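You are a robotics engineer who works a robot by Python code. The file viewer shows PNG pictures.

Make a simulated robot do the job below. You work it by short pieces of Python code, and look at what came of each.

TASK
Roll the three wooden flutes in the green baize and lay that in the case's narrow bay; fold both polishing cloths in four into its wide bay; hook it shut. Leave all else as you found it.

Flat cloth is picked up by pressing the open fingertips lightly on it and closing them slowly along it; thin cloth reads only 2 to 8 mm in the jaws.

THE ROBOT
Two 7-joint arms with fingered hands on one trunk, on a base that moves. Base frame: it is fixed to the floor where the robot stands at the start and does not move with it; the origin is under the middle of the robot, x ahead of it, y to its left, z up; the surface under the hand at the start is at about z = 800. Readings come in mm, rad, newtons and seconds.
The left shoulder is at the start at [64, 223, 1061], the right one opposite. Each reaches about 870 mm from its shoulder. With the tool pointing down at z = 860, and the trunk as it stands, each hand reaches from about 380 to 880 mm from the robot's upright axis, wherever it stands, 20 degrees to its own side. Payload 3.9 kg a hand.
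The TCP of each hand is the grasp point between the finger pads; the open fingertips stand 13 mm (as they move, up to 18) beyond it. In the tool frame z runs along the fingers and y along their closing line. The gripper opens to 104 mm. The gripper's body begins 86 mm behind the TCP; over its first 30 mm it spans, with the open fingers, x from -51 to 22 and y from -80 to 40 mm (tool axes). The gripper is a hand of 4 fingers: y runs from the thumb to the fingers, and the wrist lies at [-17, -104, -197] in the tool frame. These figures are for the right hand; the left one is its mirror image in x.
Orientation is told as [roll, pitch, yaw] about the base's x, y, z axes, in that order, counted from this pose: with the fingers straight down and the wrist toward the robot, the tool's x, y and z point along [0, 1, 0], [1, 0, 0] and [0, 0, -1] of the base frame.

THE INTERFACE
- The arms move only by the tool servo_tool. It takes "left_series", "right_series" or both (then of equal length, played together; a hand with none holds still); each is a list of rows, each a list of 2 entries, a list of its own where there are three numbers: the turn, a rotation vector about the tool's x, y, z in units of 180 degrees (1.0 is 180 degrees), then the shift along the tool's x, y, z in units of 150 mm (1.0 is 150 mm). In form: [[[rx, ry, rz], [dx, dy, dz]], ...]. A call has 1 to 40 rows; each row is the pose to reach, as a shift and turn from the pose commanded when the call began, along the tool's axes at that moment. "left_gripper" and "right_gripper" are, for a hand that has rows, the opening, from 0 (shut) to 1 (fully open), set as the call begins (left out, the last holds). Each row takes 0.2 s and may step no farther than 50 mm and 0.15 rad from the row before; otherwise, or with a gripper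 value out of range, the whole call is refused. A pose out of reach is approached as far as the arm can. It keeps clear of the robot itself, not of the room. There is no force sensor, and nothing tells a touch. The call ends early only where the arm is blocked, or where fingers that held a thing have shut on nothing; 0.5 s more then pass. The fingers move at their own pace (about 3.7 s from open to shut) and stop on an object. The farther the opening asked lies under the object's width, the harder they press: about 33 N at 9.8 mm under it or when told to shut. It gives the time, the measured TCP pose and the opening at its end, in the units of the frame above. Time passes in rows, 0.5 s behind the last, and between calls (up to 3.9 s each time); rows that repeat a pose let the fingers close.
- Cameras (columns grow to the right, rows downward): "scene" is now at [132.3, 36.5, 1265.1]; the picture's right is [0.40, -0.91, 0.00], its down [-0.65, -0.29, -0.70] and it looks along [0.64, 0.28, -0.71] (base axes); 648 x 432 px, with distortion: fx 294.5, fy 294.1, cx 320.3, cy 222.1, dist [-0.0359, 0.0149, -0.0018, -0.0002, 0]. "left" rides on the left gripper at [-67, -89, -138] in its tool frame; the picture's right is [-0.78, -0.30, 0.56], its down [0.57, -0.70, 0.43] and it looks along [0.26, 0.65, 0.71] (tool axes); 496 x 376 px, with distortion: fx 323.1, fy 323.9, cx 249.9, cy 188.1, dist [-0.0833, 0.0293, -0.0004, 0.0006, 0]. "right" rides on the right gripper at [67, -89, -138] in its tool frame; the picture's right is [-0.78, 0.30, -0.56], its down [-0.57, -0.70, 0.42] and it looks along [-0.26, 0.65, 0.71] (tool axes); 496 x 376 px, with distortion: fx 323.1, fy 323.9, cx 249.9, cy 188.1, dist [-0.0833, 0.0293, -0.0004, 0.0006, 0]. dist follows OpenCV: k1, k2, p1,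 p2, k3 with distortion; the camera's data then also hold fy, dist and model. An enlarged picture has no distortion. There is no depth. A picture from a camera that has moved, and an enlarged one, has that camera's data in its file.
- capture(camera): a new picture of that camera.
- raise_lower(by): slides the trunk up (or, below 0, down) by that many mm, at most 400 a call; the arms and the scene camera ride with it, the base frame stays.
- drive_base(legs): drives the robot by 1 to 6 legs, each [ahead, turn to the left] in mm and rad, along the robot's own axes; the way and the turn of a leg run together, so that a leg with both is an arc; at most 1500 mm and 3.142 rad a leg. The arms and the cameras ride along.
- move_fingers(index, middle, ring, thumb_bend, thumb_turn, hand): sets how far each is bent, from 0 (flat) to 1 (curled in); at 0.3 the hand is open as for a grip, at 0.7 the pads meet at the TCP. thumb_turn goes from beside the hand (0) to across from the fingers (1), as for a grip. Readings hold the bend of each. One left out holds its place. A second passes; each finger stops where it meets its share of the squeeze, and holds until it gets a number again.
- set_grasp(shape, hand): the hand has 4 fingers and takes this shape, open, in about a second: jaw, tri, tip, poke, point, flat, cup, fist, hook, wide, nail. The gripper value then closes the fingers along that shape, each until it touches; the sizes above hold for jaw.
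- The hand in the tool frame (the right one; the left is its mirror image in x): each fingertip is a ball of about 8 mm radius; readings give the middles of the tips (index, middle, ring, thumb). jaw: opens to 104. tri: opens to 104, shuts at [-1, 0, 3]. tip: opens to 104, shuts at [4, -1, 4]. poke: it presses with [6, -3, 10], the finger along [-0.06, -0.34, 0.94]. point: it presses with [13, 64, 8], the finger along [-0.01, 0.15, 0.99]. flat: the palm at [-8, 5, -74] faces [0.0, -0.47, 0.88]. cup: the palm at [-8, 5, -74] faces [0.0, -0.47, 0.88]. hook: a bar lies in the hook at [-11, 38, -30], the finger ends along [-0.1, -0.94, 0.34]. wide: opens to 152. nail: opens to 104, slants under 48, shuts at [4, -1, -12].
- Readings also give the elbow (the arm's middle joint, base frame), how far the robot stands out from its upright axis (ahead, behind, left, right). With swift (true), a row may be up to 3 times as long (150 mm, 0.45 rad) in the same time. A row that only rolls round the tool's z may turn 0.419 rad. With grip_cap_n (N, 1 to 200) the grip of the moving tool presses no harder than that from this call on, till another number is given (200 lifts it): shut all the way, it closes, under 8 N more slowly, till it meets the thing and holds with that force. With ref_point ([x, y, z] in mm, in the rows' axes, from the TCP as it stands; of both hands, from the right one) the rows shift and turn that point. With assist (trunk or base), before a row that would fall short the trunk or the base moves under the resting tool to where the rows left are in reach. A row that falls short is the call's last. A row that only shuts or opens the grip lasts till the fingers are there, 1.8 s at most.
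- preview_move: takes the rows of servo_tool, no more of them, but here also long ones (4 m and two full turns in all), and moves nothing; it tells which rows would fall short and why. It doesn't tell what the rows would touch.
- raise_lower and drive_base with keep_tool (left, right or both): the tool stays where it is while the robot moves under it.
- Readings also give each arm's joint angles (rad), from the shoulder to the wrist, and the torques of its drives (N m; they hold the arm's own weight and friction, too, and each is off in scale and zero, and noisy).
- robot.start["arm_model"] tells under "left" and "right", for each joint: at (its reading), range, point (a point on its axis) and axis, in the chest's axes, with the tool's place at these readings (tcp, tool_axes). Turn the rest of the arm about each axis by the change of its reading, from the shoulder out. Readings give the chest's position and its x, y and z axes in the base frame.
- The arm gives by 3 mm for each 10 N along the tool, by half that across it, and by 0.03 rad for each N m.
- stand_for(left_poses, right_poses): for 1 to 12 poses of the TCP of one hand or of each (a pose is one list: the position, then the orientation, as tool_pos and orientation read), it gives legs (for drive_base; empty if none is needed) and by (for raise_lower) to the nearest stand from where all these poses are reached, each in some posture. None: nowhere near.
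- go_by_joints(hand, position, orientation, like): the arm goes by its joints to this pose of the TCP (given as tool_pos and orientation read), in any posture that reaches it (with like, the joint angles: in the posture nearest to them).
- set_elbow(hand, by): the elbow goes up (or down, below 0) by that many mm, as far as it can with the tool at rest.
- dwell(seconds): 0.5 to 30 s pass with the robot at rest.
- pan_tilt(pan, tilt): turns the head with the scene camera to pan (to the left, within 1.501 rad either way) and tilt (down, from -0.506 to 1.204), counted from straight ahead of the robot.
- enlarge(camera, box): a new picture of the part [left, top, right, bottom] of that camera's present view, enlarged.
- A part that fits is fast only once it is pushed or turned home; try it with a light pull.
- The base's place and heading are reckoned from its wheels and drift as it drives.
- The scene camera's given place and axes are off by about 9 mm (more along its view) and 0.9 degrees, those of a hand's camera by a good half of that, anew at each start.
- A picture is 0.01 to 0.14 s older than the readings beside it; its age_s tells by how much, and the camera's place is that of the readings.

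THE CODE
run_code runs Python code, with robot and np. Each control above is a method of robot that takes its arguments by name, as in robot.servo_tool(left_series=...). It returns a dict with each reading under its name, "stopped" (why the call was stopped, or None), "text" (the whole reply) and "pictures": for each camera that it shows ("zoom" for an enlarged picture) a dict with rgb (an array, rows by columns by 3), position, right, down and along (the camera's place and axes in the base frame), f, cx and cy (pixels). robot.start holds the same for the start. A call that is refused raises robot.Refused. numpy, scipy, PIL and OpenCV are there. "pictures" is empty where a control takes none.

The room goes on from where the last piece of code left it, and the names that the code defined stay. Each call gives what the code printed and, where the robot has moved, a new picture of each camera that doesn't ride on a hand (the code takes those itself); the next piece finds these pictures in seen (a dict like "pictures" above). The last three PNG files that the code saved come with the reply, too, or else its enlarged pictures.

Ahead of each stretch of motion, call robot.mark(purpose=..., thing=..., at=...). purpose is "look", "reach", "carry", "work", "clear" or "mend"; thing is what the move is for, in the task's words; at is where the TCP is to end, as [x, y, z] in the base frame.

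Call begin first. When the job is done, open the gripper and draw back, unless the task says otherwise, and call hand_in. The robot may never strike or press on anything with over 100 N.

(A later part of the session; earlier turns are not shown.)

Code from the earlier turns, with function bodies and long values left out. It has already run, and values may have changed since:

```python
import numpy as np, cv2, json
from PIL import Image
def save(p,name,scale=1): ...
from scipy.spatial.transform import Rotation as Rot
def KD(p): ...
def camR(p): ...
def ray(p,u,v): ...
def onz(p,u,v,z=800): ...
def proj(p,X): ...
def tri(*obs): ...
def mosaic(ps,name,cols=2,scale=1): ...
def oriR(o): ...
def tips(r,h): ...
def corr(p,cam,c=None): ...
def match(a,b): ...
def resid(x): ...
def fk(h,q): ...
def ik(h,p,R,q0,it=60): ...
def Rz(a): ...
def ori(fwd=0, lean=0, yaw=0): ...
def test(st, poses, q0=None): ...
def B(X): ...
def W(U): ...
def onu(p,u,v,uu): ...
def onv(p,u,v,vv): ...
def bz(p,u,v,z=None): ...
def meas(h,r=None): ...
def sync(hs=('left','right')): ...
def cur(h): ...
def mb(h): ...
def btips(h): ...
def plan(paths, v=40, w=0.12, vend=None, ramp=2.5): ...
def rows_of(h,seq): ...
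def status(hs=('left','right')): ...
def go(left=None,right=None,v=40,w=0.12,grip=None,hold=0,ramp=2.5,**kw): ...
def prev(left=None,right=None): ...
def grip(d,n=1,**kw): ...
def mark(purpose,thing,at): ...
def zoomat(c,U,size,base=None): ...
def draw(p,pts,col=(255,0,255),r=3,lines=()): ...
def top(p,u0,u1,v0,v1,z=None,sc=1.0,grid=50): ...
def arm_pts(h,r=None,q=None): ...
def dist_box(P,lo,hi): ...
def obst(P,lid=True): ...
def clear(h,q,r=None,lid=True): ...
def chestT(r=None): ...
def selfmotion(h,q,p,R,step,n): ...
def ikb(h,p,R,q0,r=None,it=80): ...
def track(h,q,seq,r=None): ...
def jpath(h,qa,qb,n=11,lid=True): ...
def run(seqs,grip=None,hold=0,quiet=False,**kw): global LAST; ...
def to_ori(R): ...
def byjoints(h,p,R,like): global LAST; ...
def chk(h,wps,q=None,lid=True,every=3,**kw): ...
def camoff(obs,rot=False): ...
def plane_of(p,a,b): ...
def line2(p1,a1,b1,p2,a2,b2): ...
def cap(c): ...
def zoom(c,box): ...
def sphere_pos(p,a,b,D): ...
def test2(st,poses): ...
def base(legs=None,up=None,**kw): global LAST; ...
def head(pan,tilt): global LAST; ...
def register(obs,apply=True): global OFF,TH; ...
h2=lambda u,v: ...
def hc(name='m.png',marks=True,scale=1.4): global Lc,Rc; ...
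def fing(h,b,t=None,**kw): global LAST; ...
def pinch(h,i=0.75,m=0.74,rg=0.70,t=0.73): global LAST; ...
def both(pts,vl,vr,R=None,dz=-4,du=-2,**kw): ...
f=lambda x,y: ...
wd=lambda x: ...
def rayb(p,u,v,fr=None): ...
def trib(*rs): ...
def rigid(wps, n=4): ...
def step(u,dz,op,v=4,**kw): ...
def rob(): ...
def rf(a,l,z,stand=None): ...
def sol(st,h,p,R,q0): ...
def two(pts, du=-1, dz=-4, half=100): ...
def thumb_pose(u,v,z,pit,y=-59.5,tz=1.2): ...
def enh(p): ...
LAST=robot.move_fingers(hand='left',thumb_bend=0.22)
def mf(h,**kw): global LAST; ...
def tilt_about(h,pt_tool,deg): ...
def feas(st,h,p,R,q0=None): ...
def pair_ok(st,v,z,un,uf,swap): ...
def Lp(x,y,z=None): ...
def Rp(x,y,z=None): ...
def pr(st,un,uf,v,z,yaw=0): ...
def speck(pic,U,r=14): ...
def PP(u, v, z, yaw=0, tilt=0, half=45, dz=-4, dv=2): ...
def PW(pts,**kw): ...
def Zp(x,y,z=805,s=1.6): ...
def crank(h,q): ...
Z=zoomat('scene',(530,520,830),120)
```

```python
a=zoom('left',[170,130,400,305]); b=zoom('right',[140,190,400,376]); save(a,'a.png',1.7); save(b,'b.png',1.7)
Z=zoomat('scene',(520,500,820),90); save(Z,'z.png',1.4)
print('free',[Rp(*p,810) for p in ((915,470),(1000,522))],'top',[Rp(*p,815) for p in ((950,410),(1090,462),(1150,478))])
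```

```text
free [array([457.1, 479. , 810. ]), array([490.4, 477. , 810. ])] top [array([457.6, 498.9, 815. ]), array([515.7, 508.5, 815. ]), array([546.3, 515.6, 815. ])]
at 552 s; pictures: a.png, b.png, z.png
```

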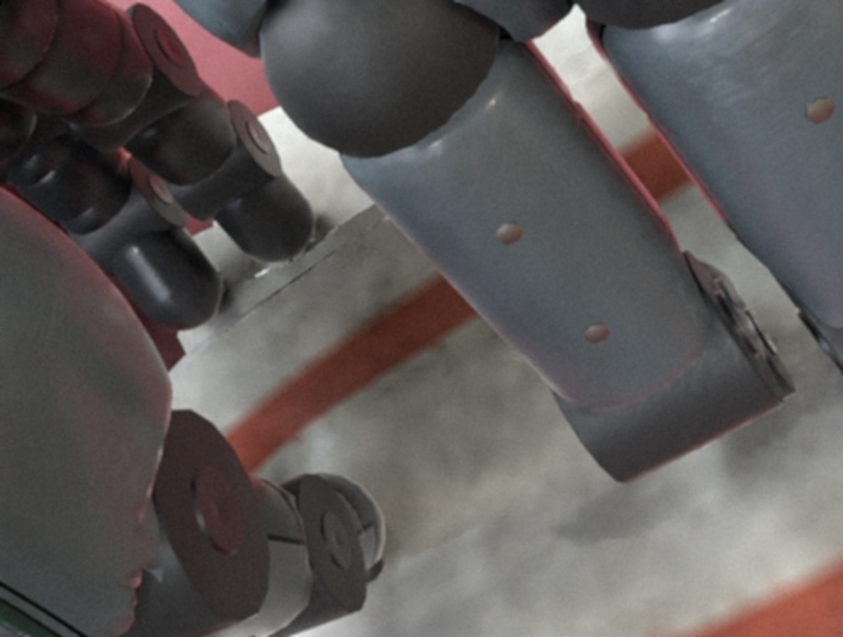

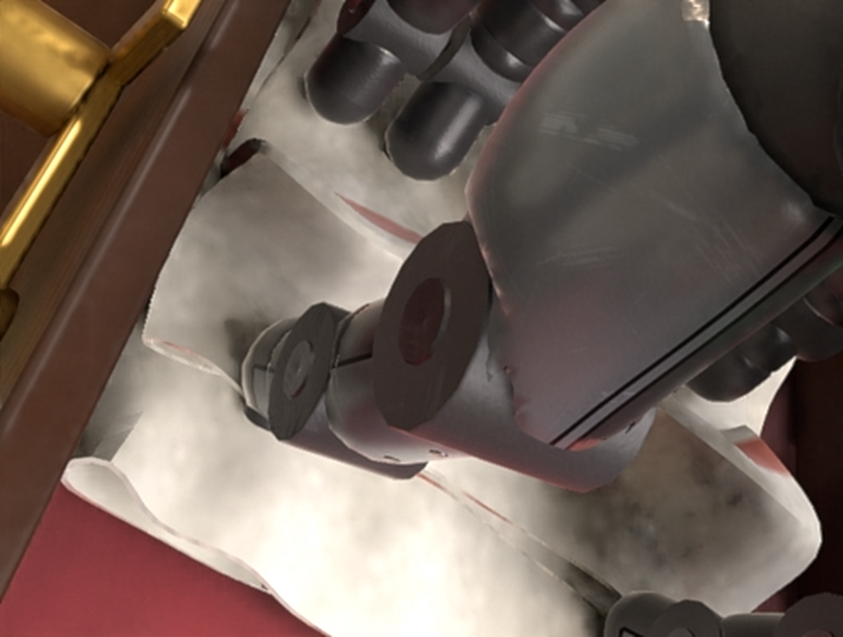

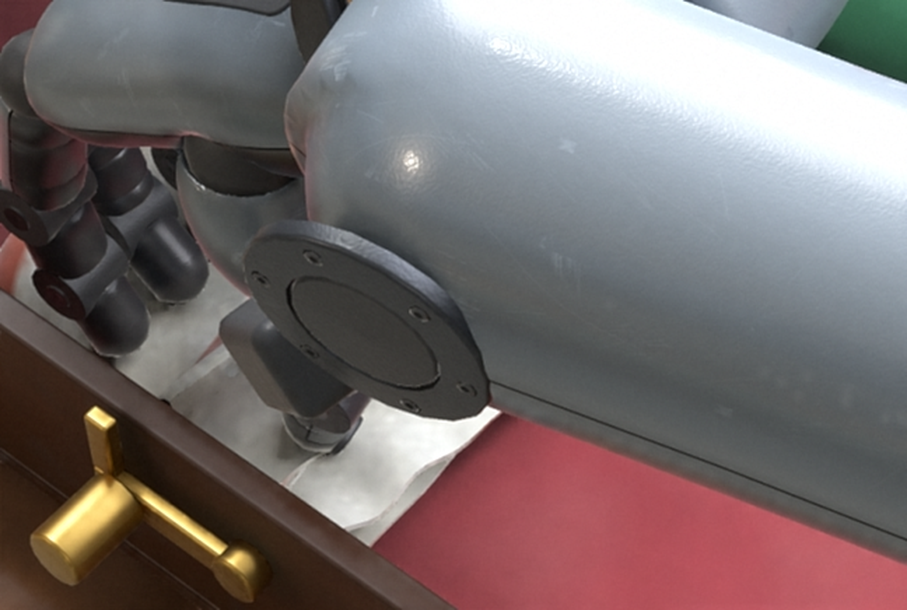

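```python
for p in ((280,290),(262,274),(185,352),(380,212),(243,110),(195,238),(330,385)):
    print(p,bz(a,p[0]/1.7,p[1]/1.7,816),bz(a,p[0]/1.7,p[1]/1.7,830))
for p in ((145,342),(420,473),(610,610),(590,580),(260,143),(720,435),(815,560),(65,478),(320,630)):
    print(p,bz(b,p[0]/1.7,p[1]/1.7,812),bz(b,p[0]/1.7,p[1]/1.7,828))
```

```text
(280, 290) [563.9 511.2 816. ] [558.  522.6 830. ]
(262, 274) [566.  505.9 816. ] [559.8 517.9 830. ]
(185, 352) [585.  509.8 816. ] [577.  521.4 830. ]
(380, 212) [542.2 510.3 816. ] [538.3 521.8 830. ]
(243, 110) [557.3 470.1 816. ] [552.  485.5 830. ]
(195, 238) [575.9 489.3 816. ] [568.8 502.8 830. ]
(330, 385) [562.  532.6 816. ] [556.2 541.9 830. ]
(145, 342) [458.7 500.1 812. ] [453.9 493.9 828. ]
(420, 473) [510.7 504.4 812. ] [500.  497.8 828. ]
(610, 610) [555.2 501.  812. ] [539.5 494.7 828. ]
(590, 580) [549.8 503.7 812. ] [534.8 497.1 828. ]
(260, 143) [462.3 540.1 812. ] [457.  529.4 828. ]
(720, 435) [579.9 543.9 812. ] [561.5 532.8 828. ]
(815, 560) [609.8 531.6 812. ] [588.1 521.9 828. ]
(65, 478) [456.7 479.1 812. ] [452.1 475.3 828. ]
(320, 630) [500.7 477.3 812. ] [491.2 473.7 828. ]
at 552 s; pictures: none, as the robot has not moved
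```

```python
go(left=[((571,539,836),ori(0,0,-90)),((570,548,846),ori(0,0,-90))],right=[((481,540,831),ori(1.3,0,90)),((482,545,841),ori(1.3,0,90))],v=12,w=0.06)
mf('right',thumb_bend=0.575); mf('left',index=0.565,middle=0.565,ring=0.565)
go(left=[((570,547,823.0),ori(-0.3,0,-90))],right=[((482,544,817.5),ori(1.3,0,90))],v=10,w=0.06)
print(btips('left'));print(btips('right'))
mf('right',thumb_bend=0.44); mf('left',index=0.45,middle=0.45,ring=0.45)
print(btips('left'));print(btips('right'))
a=zoom('left',[170,130,400,305]); b=zoom('right',[140,190,400,376]); save(a,'a.png',1.7); save(b,'b.png',1.7)
```

```text
stopped: None {} t 553.8 chest 1158.0
l tcp [570.4 547.7 846.3] dev [ 0.4 -0.3  0.3] rot dev 0.004 w 44.7 elbow [ 237.5  607.2 1075.1] q [0.89, 0.9, -0.75, 1.27, 1.85, -1.55, -1.47]
r tcp [482.7 544.1 841.4] dev [ 0.7 -0.9  0.4] rot dev 0.004 w 40.0 elbow [ 469.5   85.6 1055.9] q [1.2, 0.11, -1.28, 1.34, 1.02, -0.87, 0.22]
None 30.5 [[8.6, 19.0, 3.7], [-10.9, 18.9, 3.8], [-30.5, 18.5, 0.6], [-0.7, -26.0, 2.1]] [0.61, 0.62, 0.62, 0.58, 1.0] [ 0.3 -0.9  0.1]
None 33.0 [[-9.4, 25.4, 3.1], [10.6, 27.3, 3.3], [32.1, 26.5, 0.2], [-0.6, -21.0, 3.0]] [0.57, 0.56, 0.56, 0.58, 1.0] [ 0.3 -0.4  0. ]
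stopped: None {} t 556.8 chest 1158.3
l tcp [570.  546.6 826.3] dev [ 0.  -0.4  3.3] rot dev 0.003 w 32.9 elbow [ 240.9  601.7 1067. ] q [0.88, 0.87, -0.76, 1.23, 1.82, -1.53, -1.5]
r tcp [482.3 543.2 820.7] dev [ 0.3 -0.8  3.2] rot dev 0.004 w 30.2 elbow [ 464.2   86.3 1047.9] q [1.17, 0.09, -1.3, 1.3, 1.01, -0.83, 0.2]
[[561.6 521.4 823.7]
 [581.  520.4 823. ]
 [602.2 520.2 826. ]
 [569.4 568.5 823.1]]
[[473.7 562.2 817.4]
 [493.2 562.2 817.3]
 [512.8 561.7 820.5]
 [483.2 517.9 817.8]]
None 44.1 [[8.6, 19.0, 3.7], [-10.9, 18.9, 3.8], [-30.5, 18.5, 0.6], [-3.2, -39.2, 2.8]] [0.62, 0.62, 0.62, 0.49, 1.0] [-0.5 -0.1  3. ]
None 44.5 [[-10.1, 38.3, 3.9], [11.2, 38.1, 2.9], [33.1, 41.0, 0.7], [-0.1, -20.9, 2.6]] [0.47, 0.47, 0.45, 0.53, 1.0] [-0.2  0.   3.2]
[[559.8 508.7 822.3]
 [581.1 509.  823.3]
 [603.1 506.1 825.5]
 [569.7 567.9 823.6]]
[[472.9 563.  817.1]
 [492.4 563.  817. ]
 [512.  562.5 820.2]
 [485.5 504.1 816.8]]
at 559 s; pictures: scene, a.png, b.png
```

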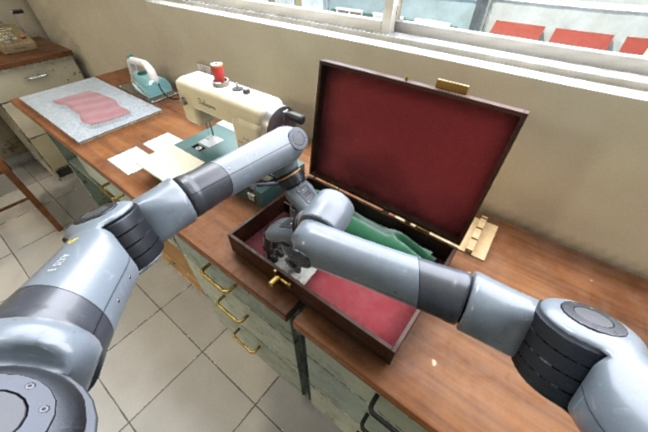

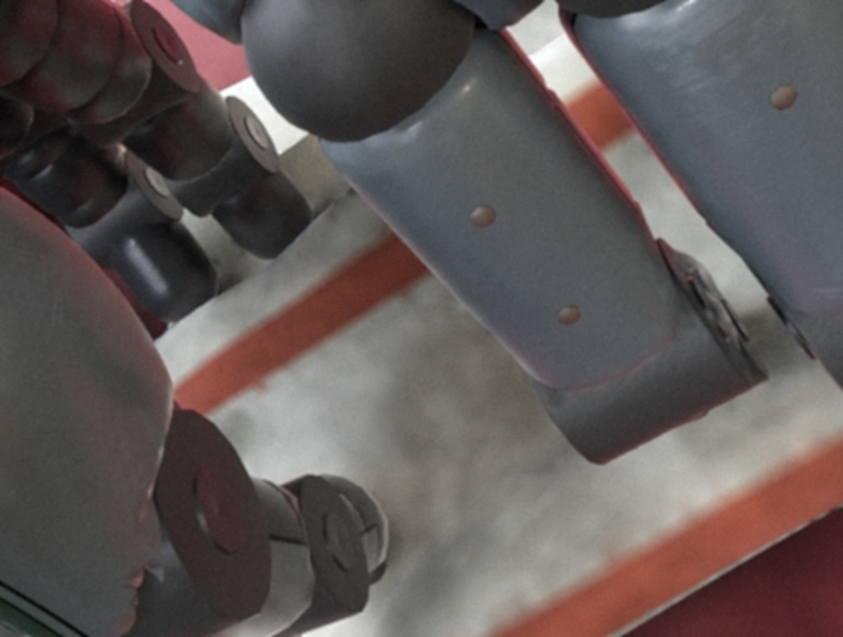

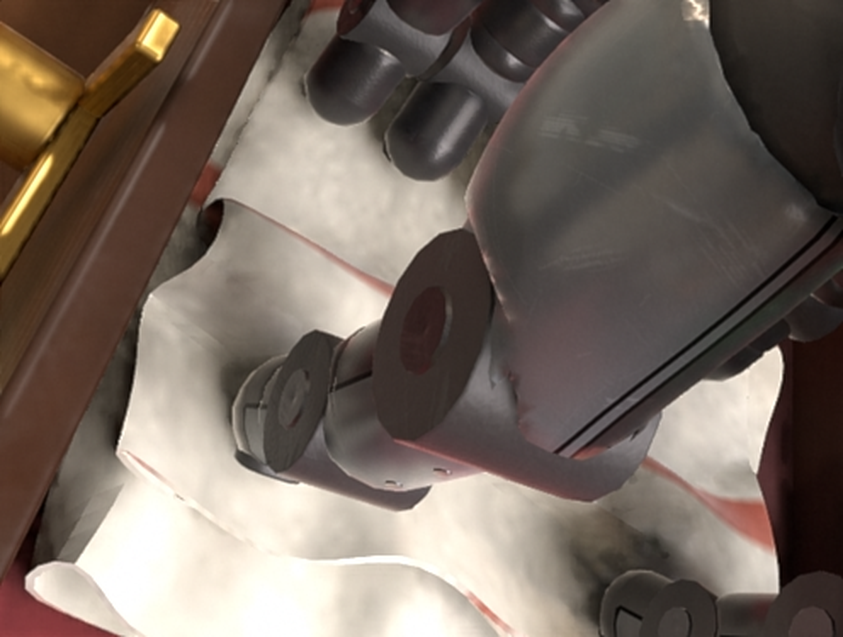

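```python
for p in ((120,452),(270,553),(490,625),(28,575),(215,203)):
    print(p,bz(b,p[0]/1.7,p[1]/1.7,812),bz(b,p[0]/1.7,p[1]/1.7,820))
for p in ((290,150),(250,80),(650,635),(840,508)):
    print(p,bz(a,p[0]/1.7,p[1]/1.7,816))
Z=zoomat('scene',(520,490,820),90); save(Z,'z.png',1.4); hc()
```

```text
(120, 452) [463.1 491.1 812. ] [460.5 488.8 820. ]
(270, 553) [490.1 488.9 812. ] [486.  486.8 820. ]
(490, 625) [531.4 495.1 812. ] [524.9 492.6 820. ]
(28, 575) [458.8 473.3 812. ] [456.4 472.  820. ]
(215, 203) [460.3 531.4 812. ] [457.9 526.9 820. ]
(290, 150) [551.2 494.9 816. ]
(250, 80) [552.8 473.3 816. ]
(650, 635) [534.7 596.4 816. ]
(840, 508) [508.  594.4 816. ]
at 559 s; pictures: z.png, m.png
```

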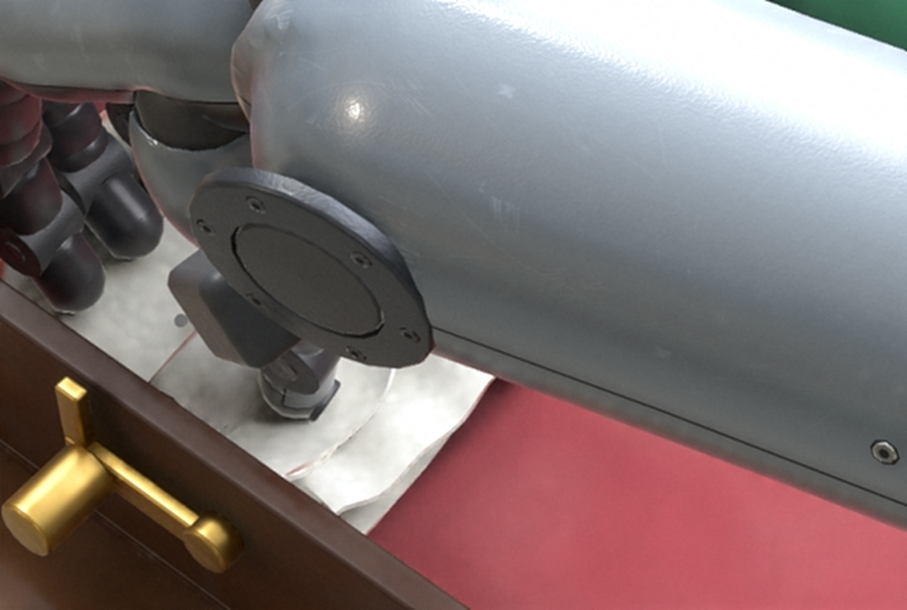

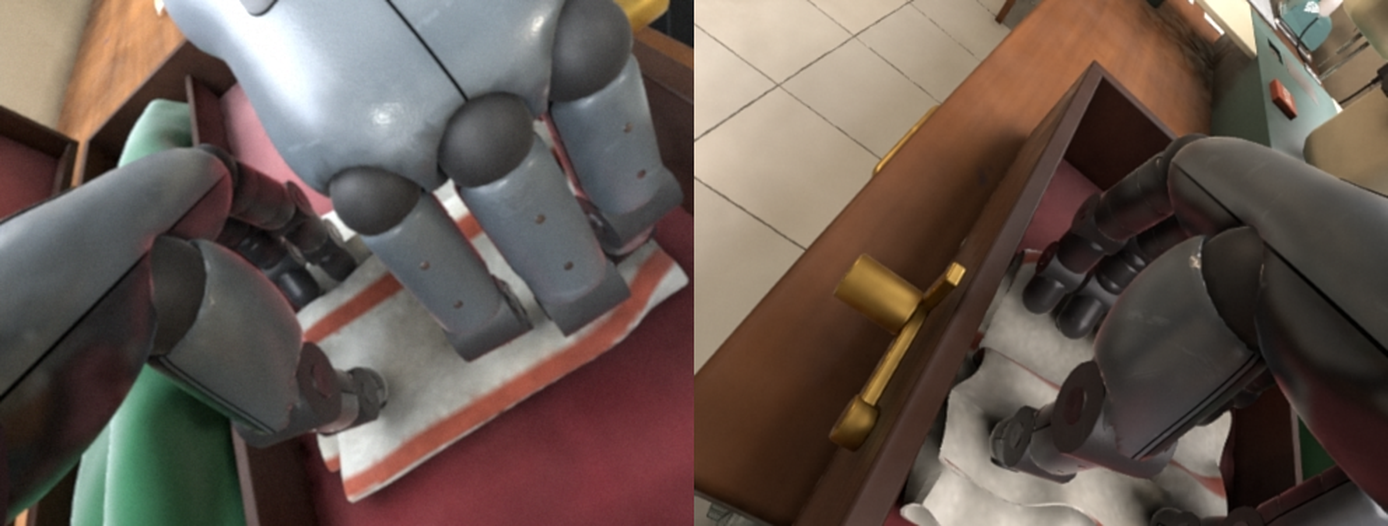

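```python
mf('right',thumb_bend=0.33); mf('left',index=0.33,middle=0.33)
print(btips('left'));print(btips('right'))
hc(); Z=zoomat('scene',(520,490,820),90); save(Z,'z.png',1.4)
```

```text
None 59.4 [[8.1, 17.9, 4.1], [-10.9, 18.9, 3.8], [-30.5, 18.5, 0.6], [-6.2, -55.0, 1.7]] [0.62, 0.62, 0.62, 0.36, 1.0] [-0.5 -0.3  2.5]
None 54.0 [[-11.0, 48.0, 5.2], [11.2, 55.3, 4.1], [32.9, 36.0, -0.9], [0.3, -20.0, 2.9]] [0.38, 0.34, 0.49, 0.51, 1.0] [-0.1 -0.1  3.3]
[[559.  498.9 821.1]
 [581.2 491.6 822.2]
 [602.9 511.  827.2]
 [570.2 566.9 823.4]]
[[473.5 561.6 816.2]
 [492.5 562.6 816.6]
 [512.1 562.2 819.8]
 [488.  489.  816.7]]
at 562 s; pictures: scene, m.png, z.png
```

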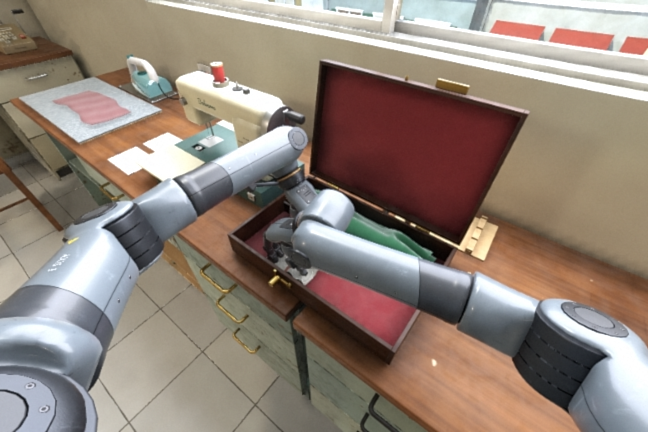

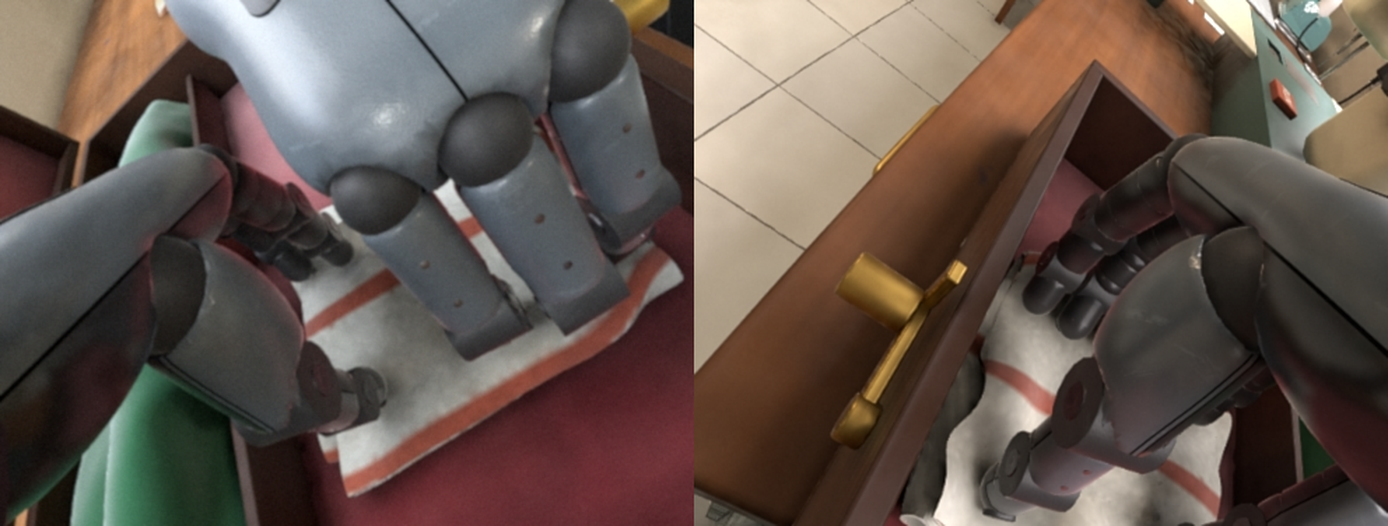

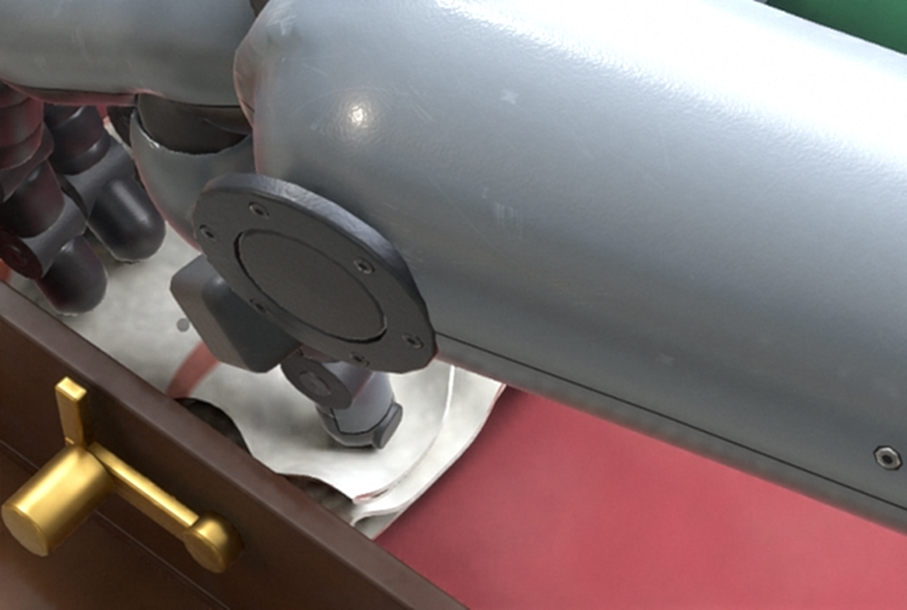

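```python
mark('clear','white polishing cloth',(555,320,950))
l1,r1=PP(526,545,850,dv=-2); l2,r2=PP(528,500,920); l3,r3=PP(555,320,950,18)
go(left=[l1,l2,l3],right=[r1,r2,r3],v=[14,30,35],w=0.1)
Z=zoomat('scene',(530,530,815),130); save(Z,'z.png',1.6); hc()
```

```text
stopped: None {} t 565.0 chest 1157.9
l tcp [597.6 333.3 949.9] dev [-0.2 -0.6 -0.1] rot dev 0.005 w 62.9 elbow [ 269.   593.9 1095.9] q [1.03, 0.84, -0.84, 1.79, 1.67, -1.24, -0.56]
r tcp [512.2 307.1 946.4] dev [ 0.6 -0.9  0.4] rot dev 0.005 w 60.8 elbow [ 503.7 -131.6 1091. ] q [1.01, 0.86, -0.93, 2.11, 1.51, -1.13, -0.24]
at 565 s; pictures: scene, z.png, m.png
```

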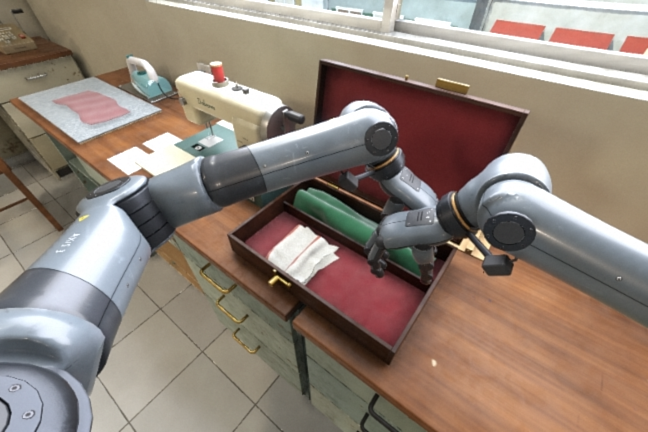

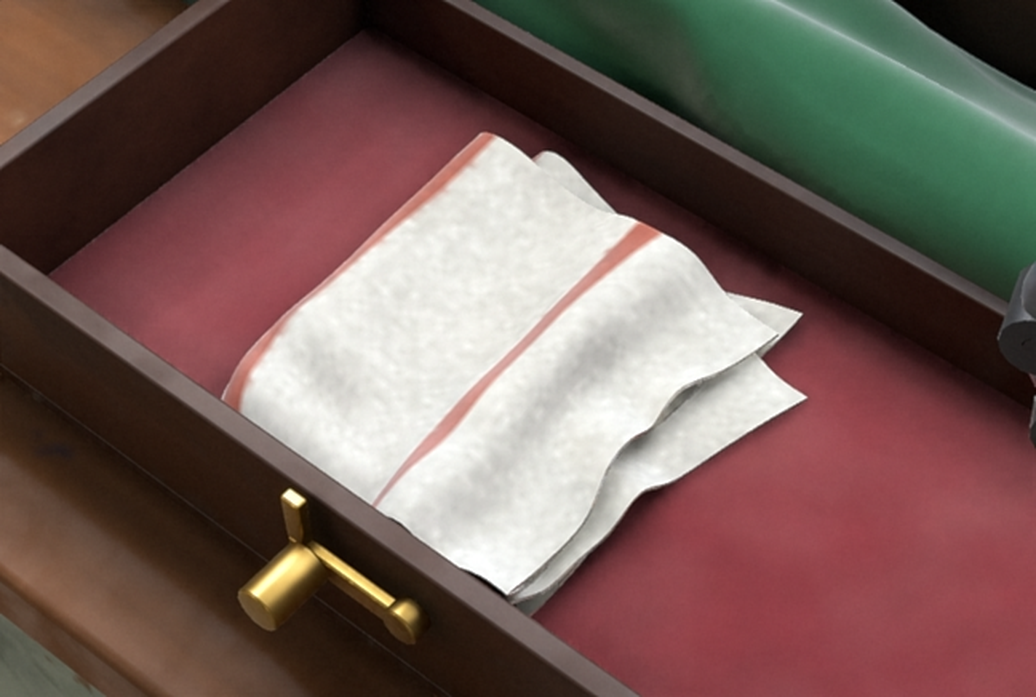

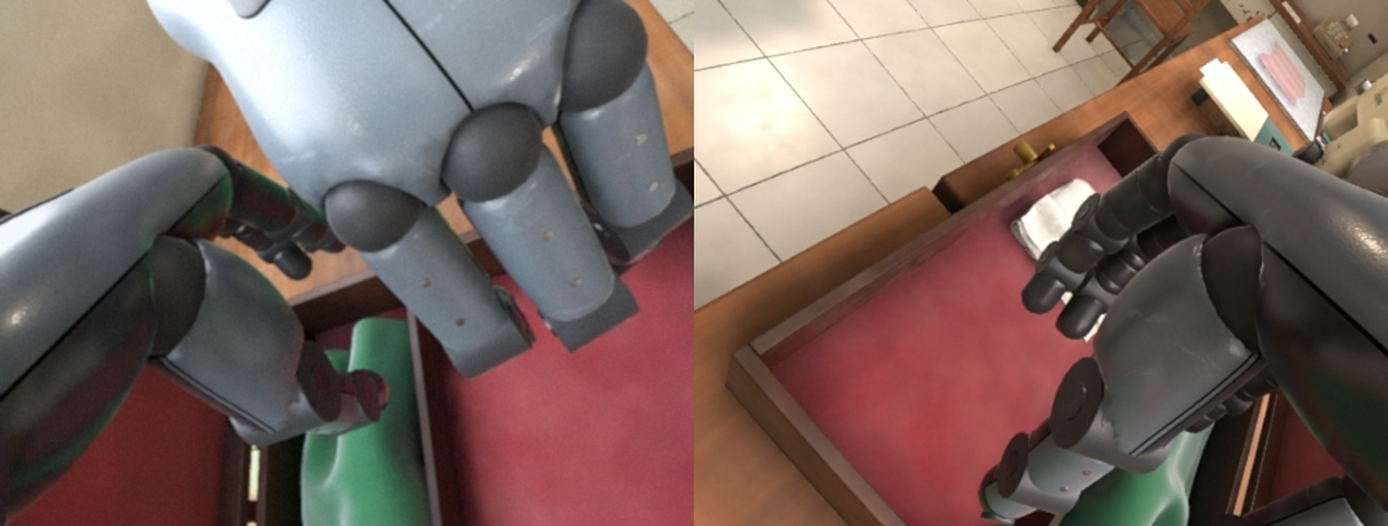

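```python
Image.fromarray(top(Z,430,630,430,680,z=810,sc=3.0)).save('t.png')
mark('reach','orange polishing cloth',(622,-188,820))
base(legs=[[0,-0.80]])
head(0.0,0.85)
S=cap('scene'); save(S,'s.png',2)
obs=[]
for U in [(880.4,-36.5),(764,-183.5),(489.3,179.7)]:
    z=zoomat('scene',(U[0],U[1],797),45); x,y,s=speck(z,U,130); print(U,x,y,s,bz(z,x,y)); obs.append((z,x,y,U))
```

```text
None
robot [ 81.  134.8] heading -0.443 chest 1158.0 [610.0, 240.0, 450.0, 450.0]
(880.4, -36.5) 198.50168532280827 246.98253899676243 113.7598253678905 [885.1 -11.8 797. ]
(764, -183.5) 375.61758931067953 187.26051264251032 84.4840559348053 [ 768.6 -196.7  797. ]
(489.3, 179.7) 243.63414754126242 274.43644742818765 112.31302361250613 [487.1 191.1 797. ]
at 569 s; pictures: scene, t.png, s.png
```

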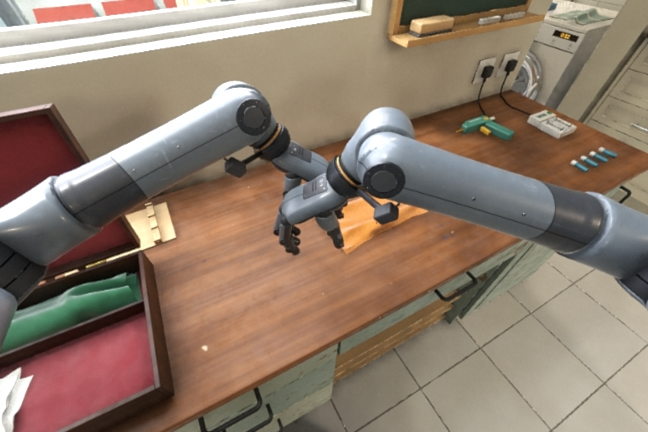

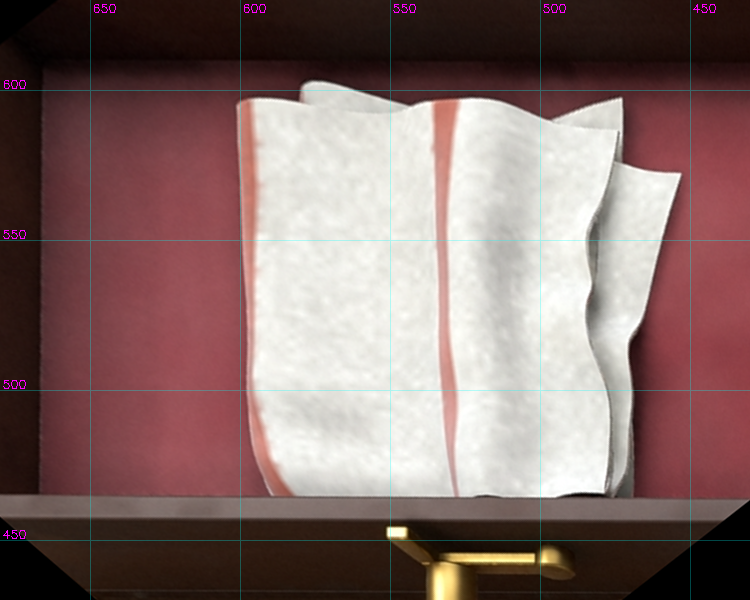

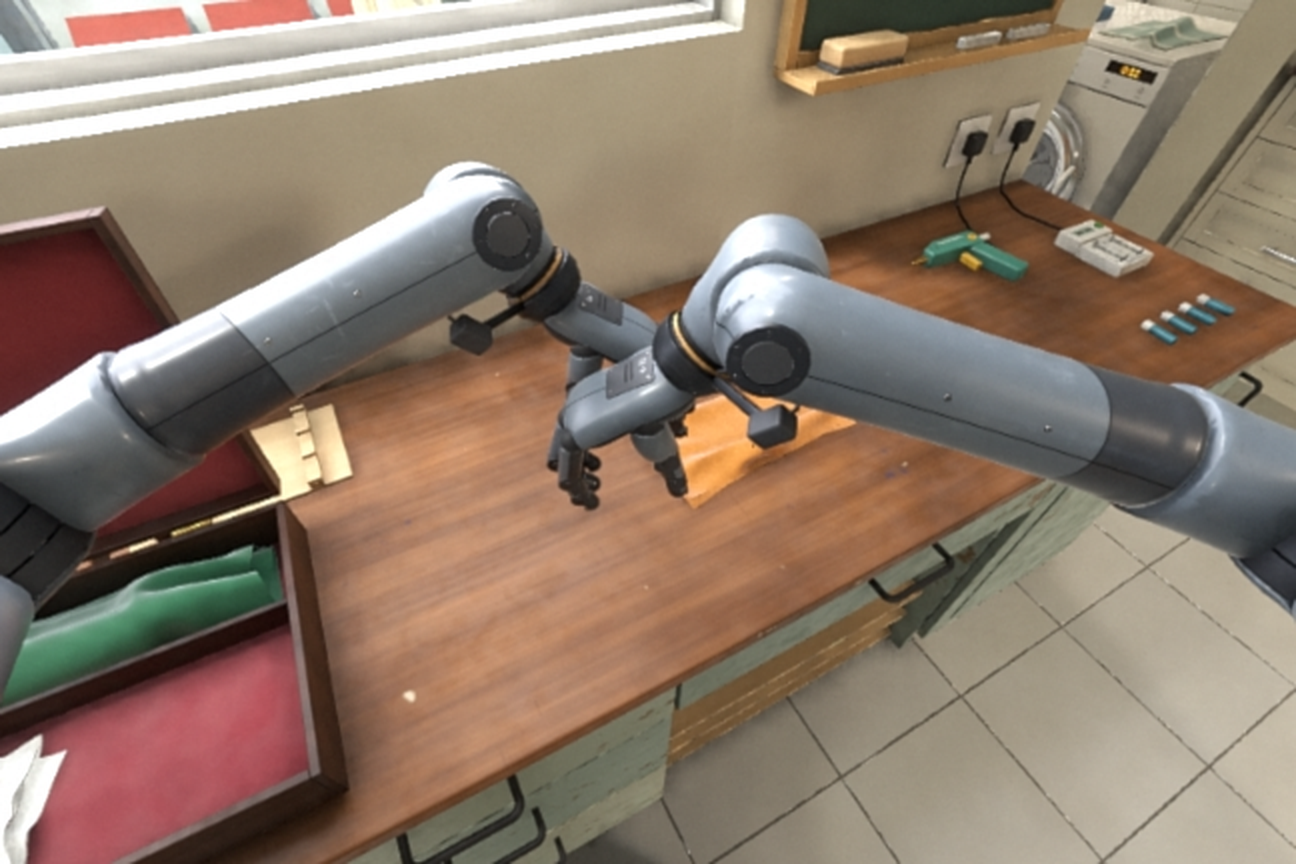

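```python
Z=zoomat('scene',(560,-170,800),70); save(Z,'z.png',1.4)
register([obs[0],obs[2],(S,694/2,509/2,(549,-164,798)),(S,319/2,768/2,(437,244.5,854))]); print(rob(),cur('left')[0],cur('right')[0])
print(np.degrees(Rot.from_matrix(cur('left')[1]@ori(0,0,-90).T).as_rotvec()))
Lw,Rw=PW([(600,-150,900,-5),(622,-191,842,6)],half=45,dv=0)
chk('left',Lw);chk('right',Rw)
l,r=PP(622,-191,815,6,dv=0); prev(left=Lw+[l],right=Rw+[r])
```

```text
dTH 0.0309 OFF [-6.3  1.1  0. ] scale 0.9976 res [[-0.7, 0.3], [-0.7, -0.9], [-0.1, 0.3], [1.6, 0.4]]
(array([ 80.6, 135.4]), np.float64(-0.47407469958357157)) [587.2 -90.5 950.2] [507.6 -47.9 946.4]
[  0.1  -0.2 -27.3]
0 [594.6 -97.7 948.2] [1.04, 0.83, -0.85, 1.76, 1.64, -1.23, -0.53] mg 0.75 el [ 541.   320.9 1095.6] {'case': 197, 'bench': 254, 'wall': 257, 'lid': 177}
3 [ 640.8 -148.7  906. ] [1.07, 0.69, -0.96, 1.55, 1.42, -1.06, -0.28] mg 0.95 el [ 538.8  279.9 1082.6] {'case': 184, 'bench': 217, 'wall': 240, 'lid': 176}
6 [ 666.8 -186.3  842. ] [1.07, 0.53, -1.05, 1.33, 1.22, -0.91, -0.09] mg 0.93 el [ 526.2  239.4 1060.1] {'case': 161, 'bench': 153, 'wall': 237, 'lid': 189}
0 [513.5 -59.6 943.5] [1.02, 0.86, -0.92, 2.05, 1.57, -1.15, -0.34] mg 0.46 el [ 190.9 -350.4 1091.1] {'case': 403, 'bench': 254, 'wall': 416, 'lid': 419}
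3 [ 553.3 -142.   899.1] [1.05, 0.75, -0.91, 1.6, 1.81, -1.36, -1.01] mg 0.65 el [ 217.1 -333.2 1086.1] {'case': 455, 'bench': 210, 'wall': 352, 'lid': 456}
6 [ 577.2 -195.7  838. ] [1.1, 0.58, -0.95, 1.16, 1.83, -1.51, -1.46] mg 0.50 el [ 254.7 -298.9 1076.9] {'case': 483, 'bench': 149, 'wall': 309, 'lid': 475}
every row is in reach
left fingertips at the last pose, as now bent (base frame): [[697.0, 14.0, 811.0], [718.0, 25.0, 811.0], [730.0, 49.0, 815.0], [673.0, 88.0, 812.0]]
right fingertips at the last pose, as now bent (base frame): [[587.0, 41.0, 807.0], [604.0, 50.0, 807.0], [621.0, 59.0, 811.0], [633.0, -19.0, 809.0]]
at 569 s; pictures: scene, z.png
```

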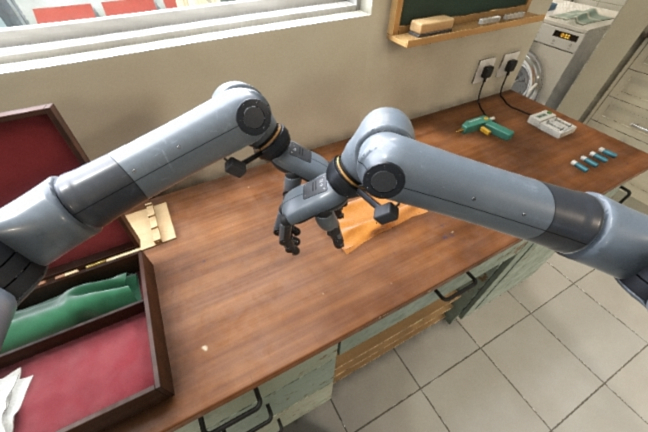

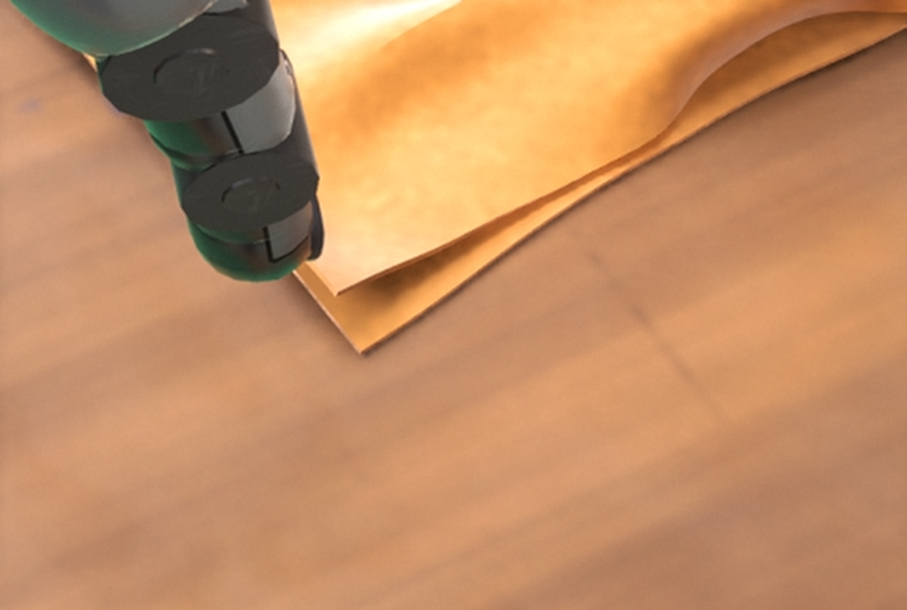

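```python
Lw=[((640,-150,905),ori(0,0,-97)),((664,-185,842),ori(0.5,0,-84))]; Rw=[((551,-143,901),ori(0,0,83)),((574.5,-194,838),ori(0.5,0,96))]
go(left=Lw,right=Rw,v=28,w=0.1,grip={'left':42,'right':42})
print(btips('left'));print(btips('right'))
hc(); Z=zoomat('scene',(620,-180,820),120); save(Z,'z.png',1.6)
```

```text
stopped: None {} t 571.2 chest 1158.1
l tcp [ 664.  -185.8  842.3] dev [-0.  -0.8  0.3] rot dev 0.005 w 42.6 elbow [ 524.3  243.  1055. ] q [1.04, 0.53, -1.03, 1.35, 1.2, -0.92, -0.08]
r tcp [ 574.  -193.7  837.7] dev [-0.5  0.3 -0.3] rot dev 0.005 w 42.1 elbow [ 250.4 -299.6 1069.9] q [1.07, 0.58, -0.92, 1.18, 1.81, -1.52, -1.45]
[[ 658.5 -215.5  838.9]
 [ 678.1 -213.7  839.6]
 [ 697.5 -210.4  842.1]
 [ 660.7 -155.7  839.1]]
[[ 562.9 -165.8  834.1]
 [ 581.8 -163.7  833.8]
 [ 603.5 -162.3  837.8]
 [ 577.5 -222.6  834.9]]
at 571 s; pictures: scene, m.png, z.png
```

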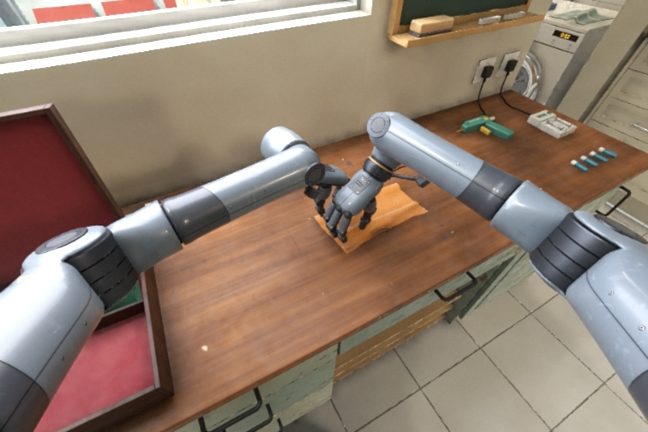

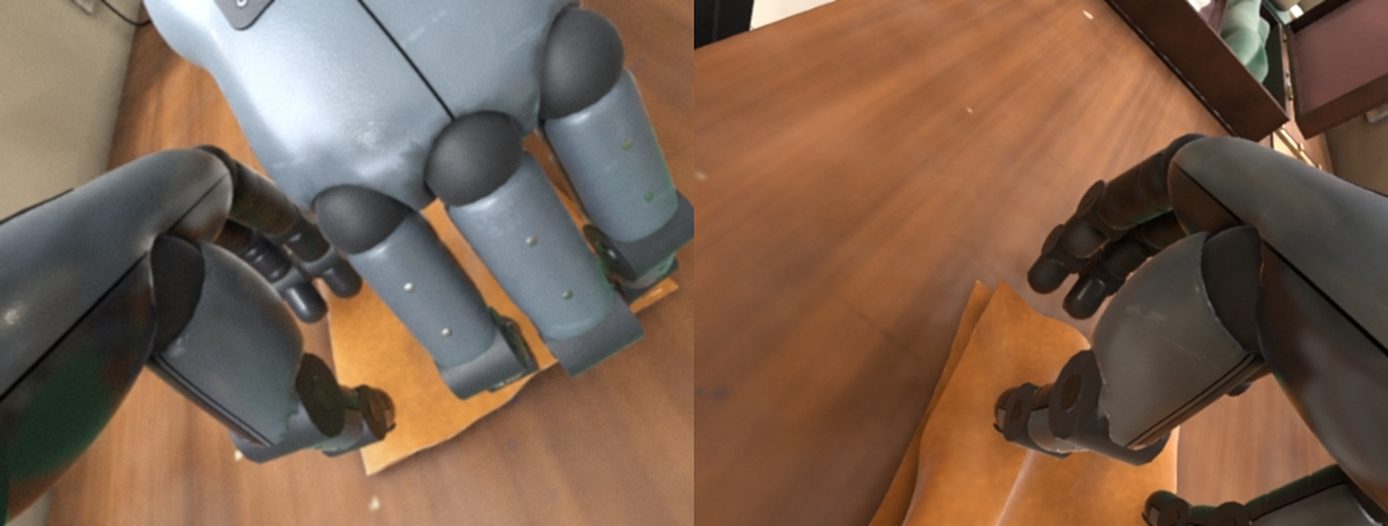

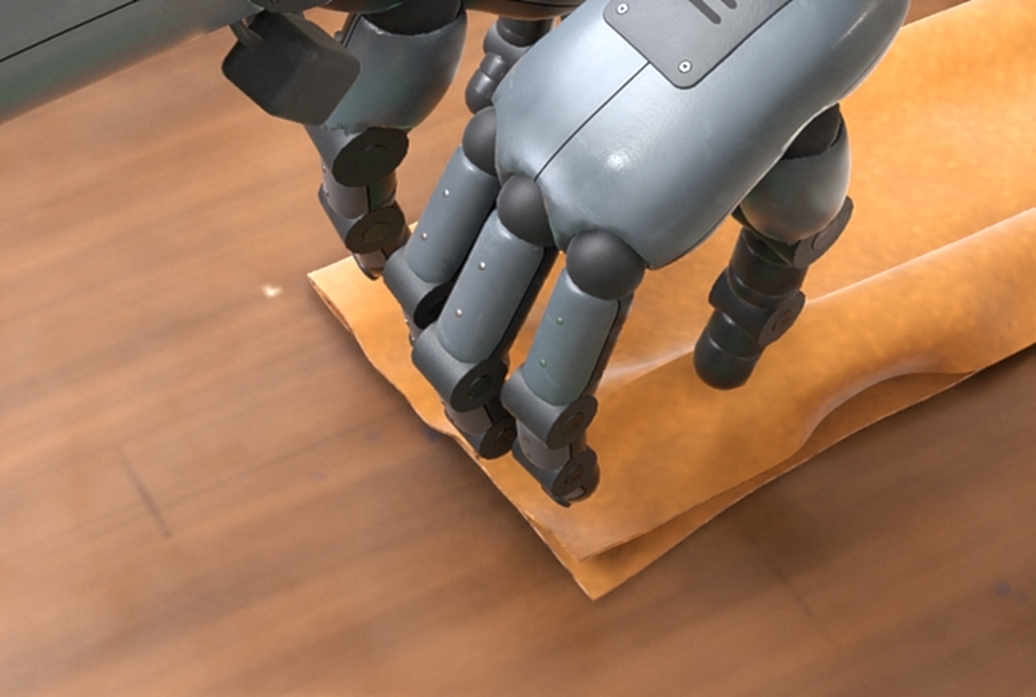

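```python
print('L fold corner',Lp(366,474,807),'edge',Lp(445,440,807),Lp(515,395,807),'fold',Lp(340,380,808),'bottom corner',Lp(677,289,804))
print('R bottom corner',Rp(977,280,800),'top corner',Rp(1001,281,805),'edge',Rp(1035,312,803),Rp(1070,327,806),'hem',Rp(930,420,803),Rp(905,520,803))
```

```text
L fold corner [ 684.8 -148.1  807. ] edge [ 647.8 -148.3  807. ] [ 616.7 -152.9  807. ] fold [ 686.3 -191.   808. ] bottom corner [ 551.7 -162.9  804. ]
R bottom corner [ 542.4 -163.3  800. ] top corner [ 551.4 -158.4  805. ] edge [ 574.5 -157.9  803. ] [ 593.6 -153.4  806. ] hem [ 558.1 -230.8  803. ] [ 569.1 -263.6  803. ]
at 571 s; pictures: none, as the robot has not moved
```

```python
go(left=[((664,-185.5,815.5),ori(0.5,0,-84))],right=[((574,-194,811.5),ori(0.5,0,96))],v=10,w=0.1)
print(btips('left'));print(btips('right'))
```

```text
stopped: None {} t 572.6 chest 1158.0
l tcp [ 664.1 -185.9  818.6] dev [ 0.1 -0.4  3.1] rot dev 0.008 w 42.1 elbow [ 521.8  238.4 1049. ] q [1.03, 0.51, -1.07, 1.31, 1.2, -0.86, -0.1]
r tcp [ 573.8 -193.9  814.3] dev [-0.2  0.1  2.8] rot dev 0.007 w 42.6 elbow [ 254.2 -293.5 1065. ] q [1.06, 0.56, -0.95, 1.13, 1.81, -1.49, -1.5]
[[ 658.6 -215.7  815.2]
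 [ 679.2 -213.5  814.3]
 [ 697.7 -210.6  818.6]
 [ 660.8 -155.8  815.3]]
[[ 562.4 -166.2  810.6]
 [ 581.2 -163.9  810.3]
 [ 602.9 -162.2  814.4]
 [ 577.6 -223.9  811.3]]
at 573 s; pictures: scene
```

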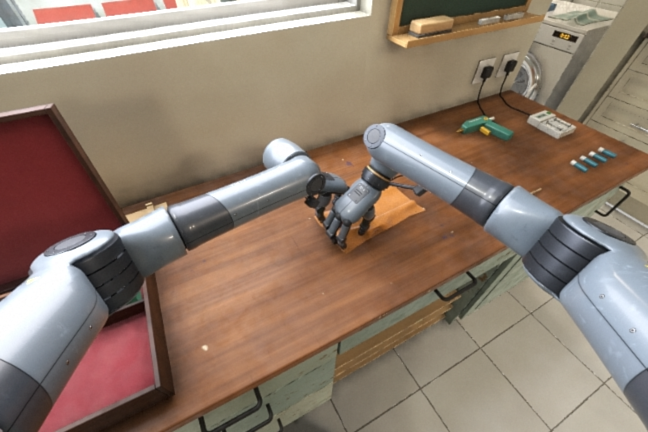

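```python
mark('work','orange polishing cloth',(619,-190,816))
grip({'left':13,'right':13},n=6)
print(LAST['left_fingertips'],LAST['right_fingertips'])
hc(); Z=zoomat('scene',(620,-190,815),110); save(Z,'z.png',1.6)
```

```text
stopped: None {} t 574.9 chest 1157.9
l tcp [ 663.8 -186.2  818.4] dev [-0.2 -0.7  2.9] rot dev 0.007 w 8.0 elbow [ 521.8  238.4 1049. ] q [1.03, 0.51, -1.07, 1.31, 1.2, -0.86, -0.1]
r tcp [ 573.5 -193.6  813.8] dev [-0.5  0.4  2.3] rot dev 0.007 w 7.0 elbow [ 254.  -293.5 1063.9] q [1.06, 0.56, -0.95, 1.13, 1.81, -1.5, -1.51]
[[-7.8, 9.7, 2.8], [11.0, 9.6, 2.9], [30.1, 4.9, 0.1], [-0.1, -12.6, 2.7]] [[6.3, 8.5, 4.4], [-10.5, 11.8, 2.6], [-29.9, 4.5, 0.2], [0.0, -10.5, 2.0]]
at 575 s; pictures: scene, m.png, z.png
```

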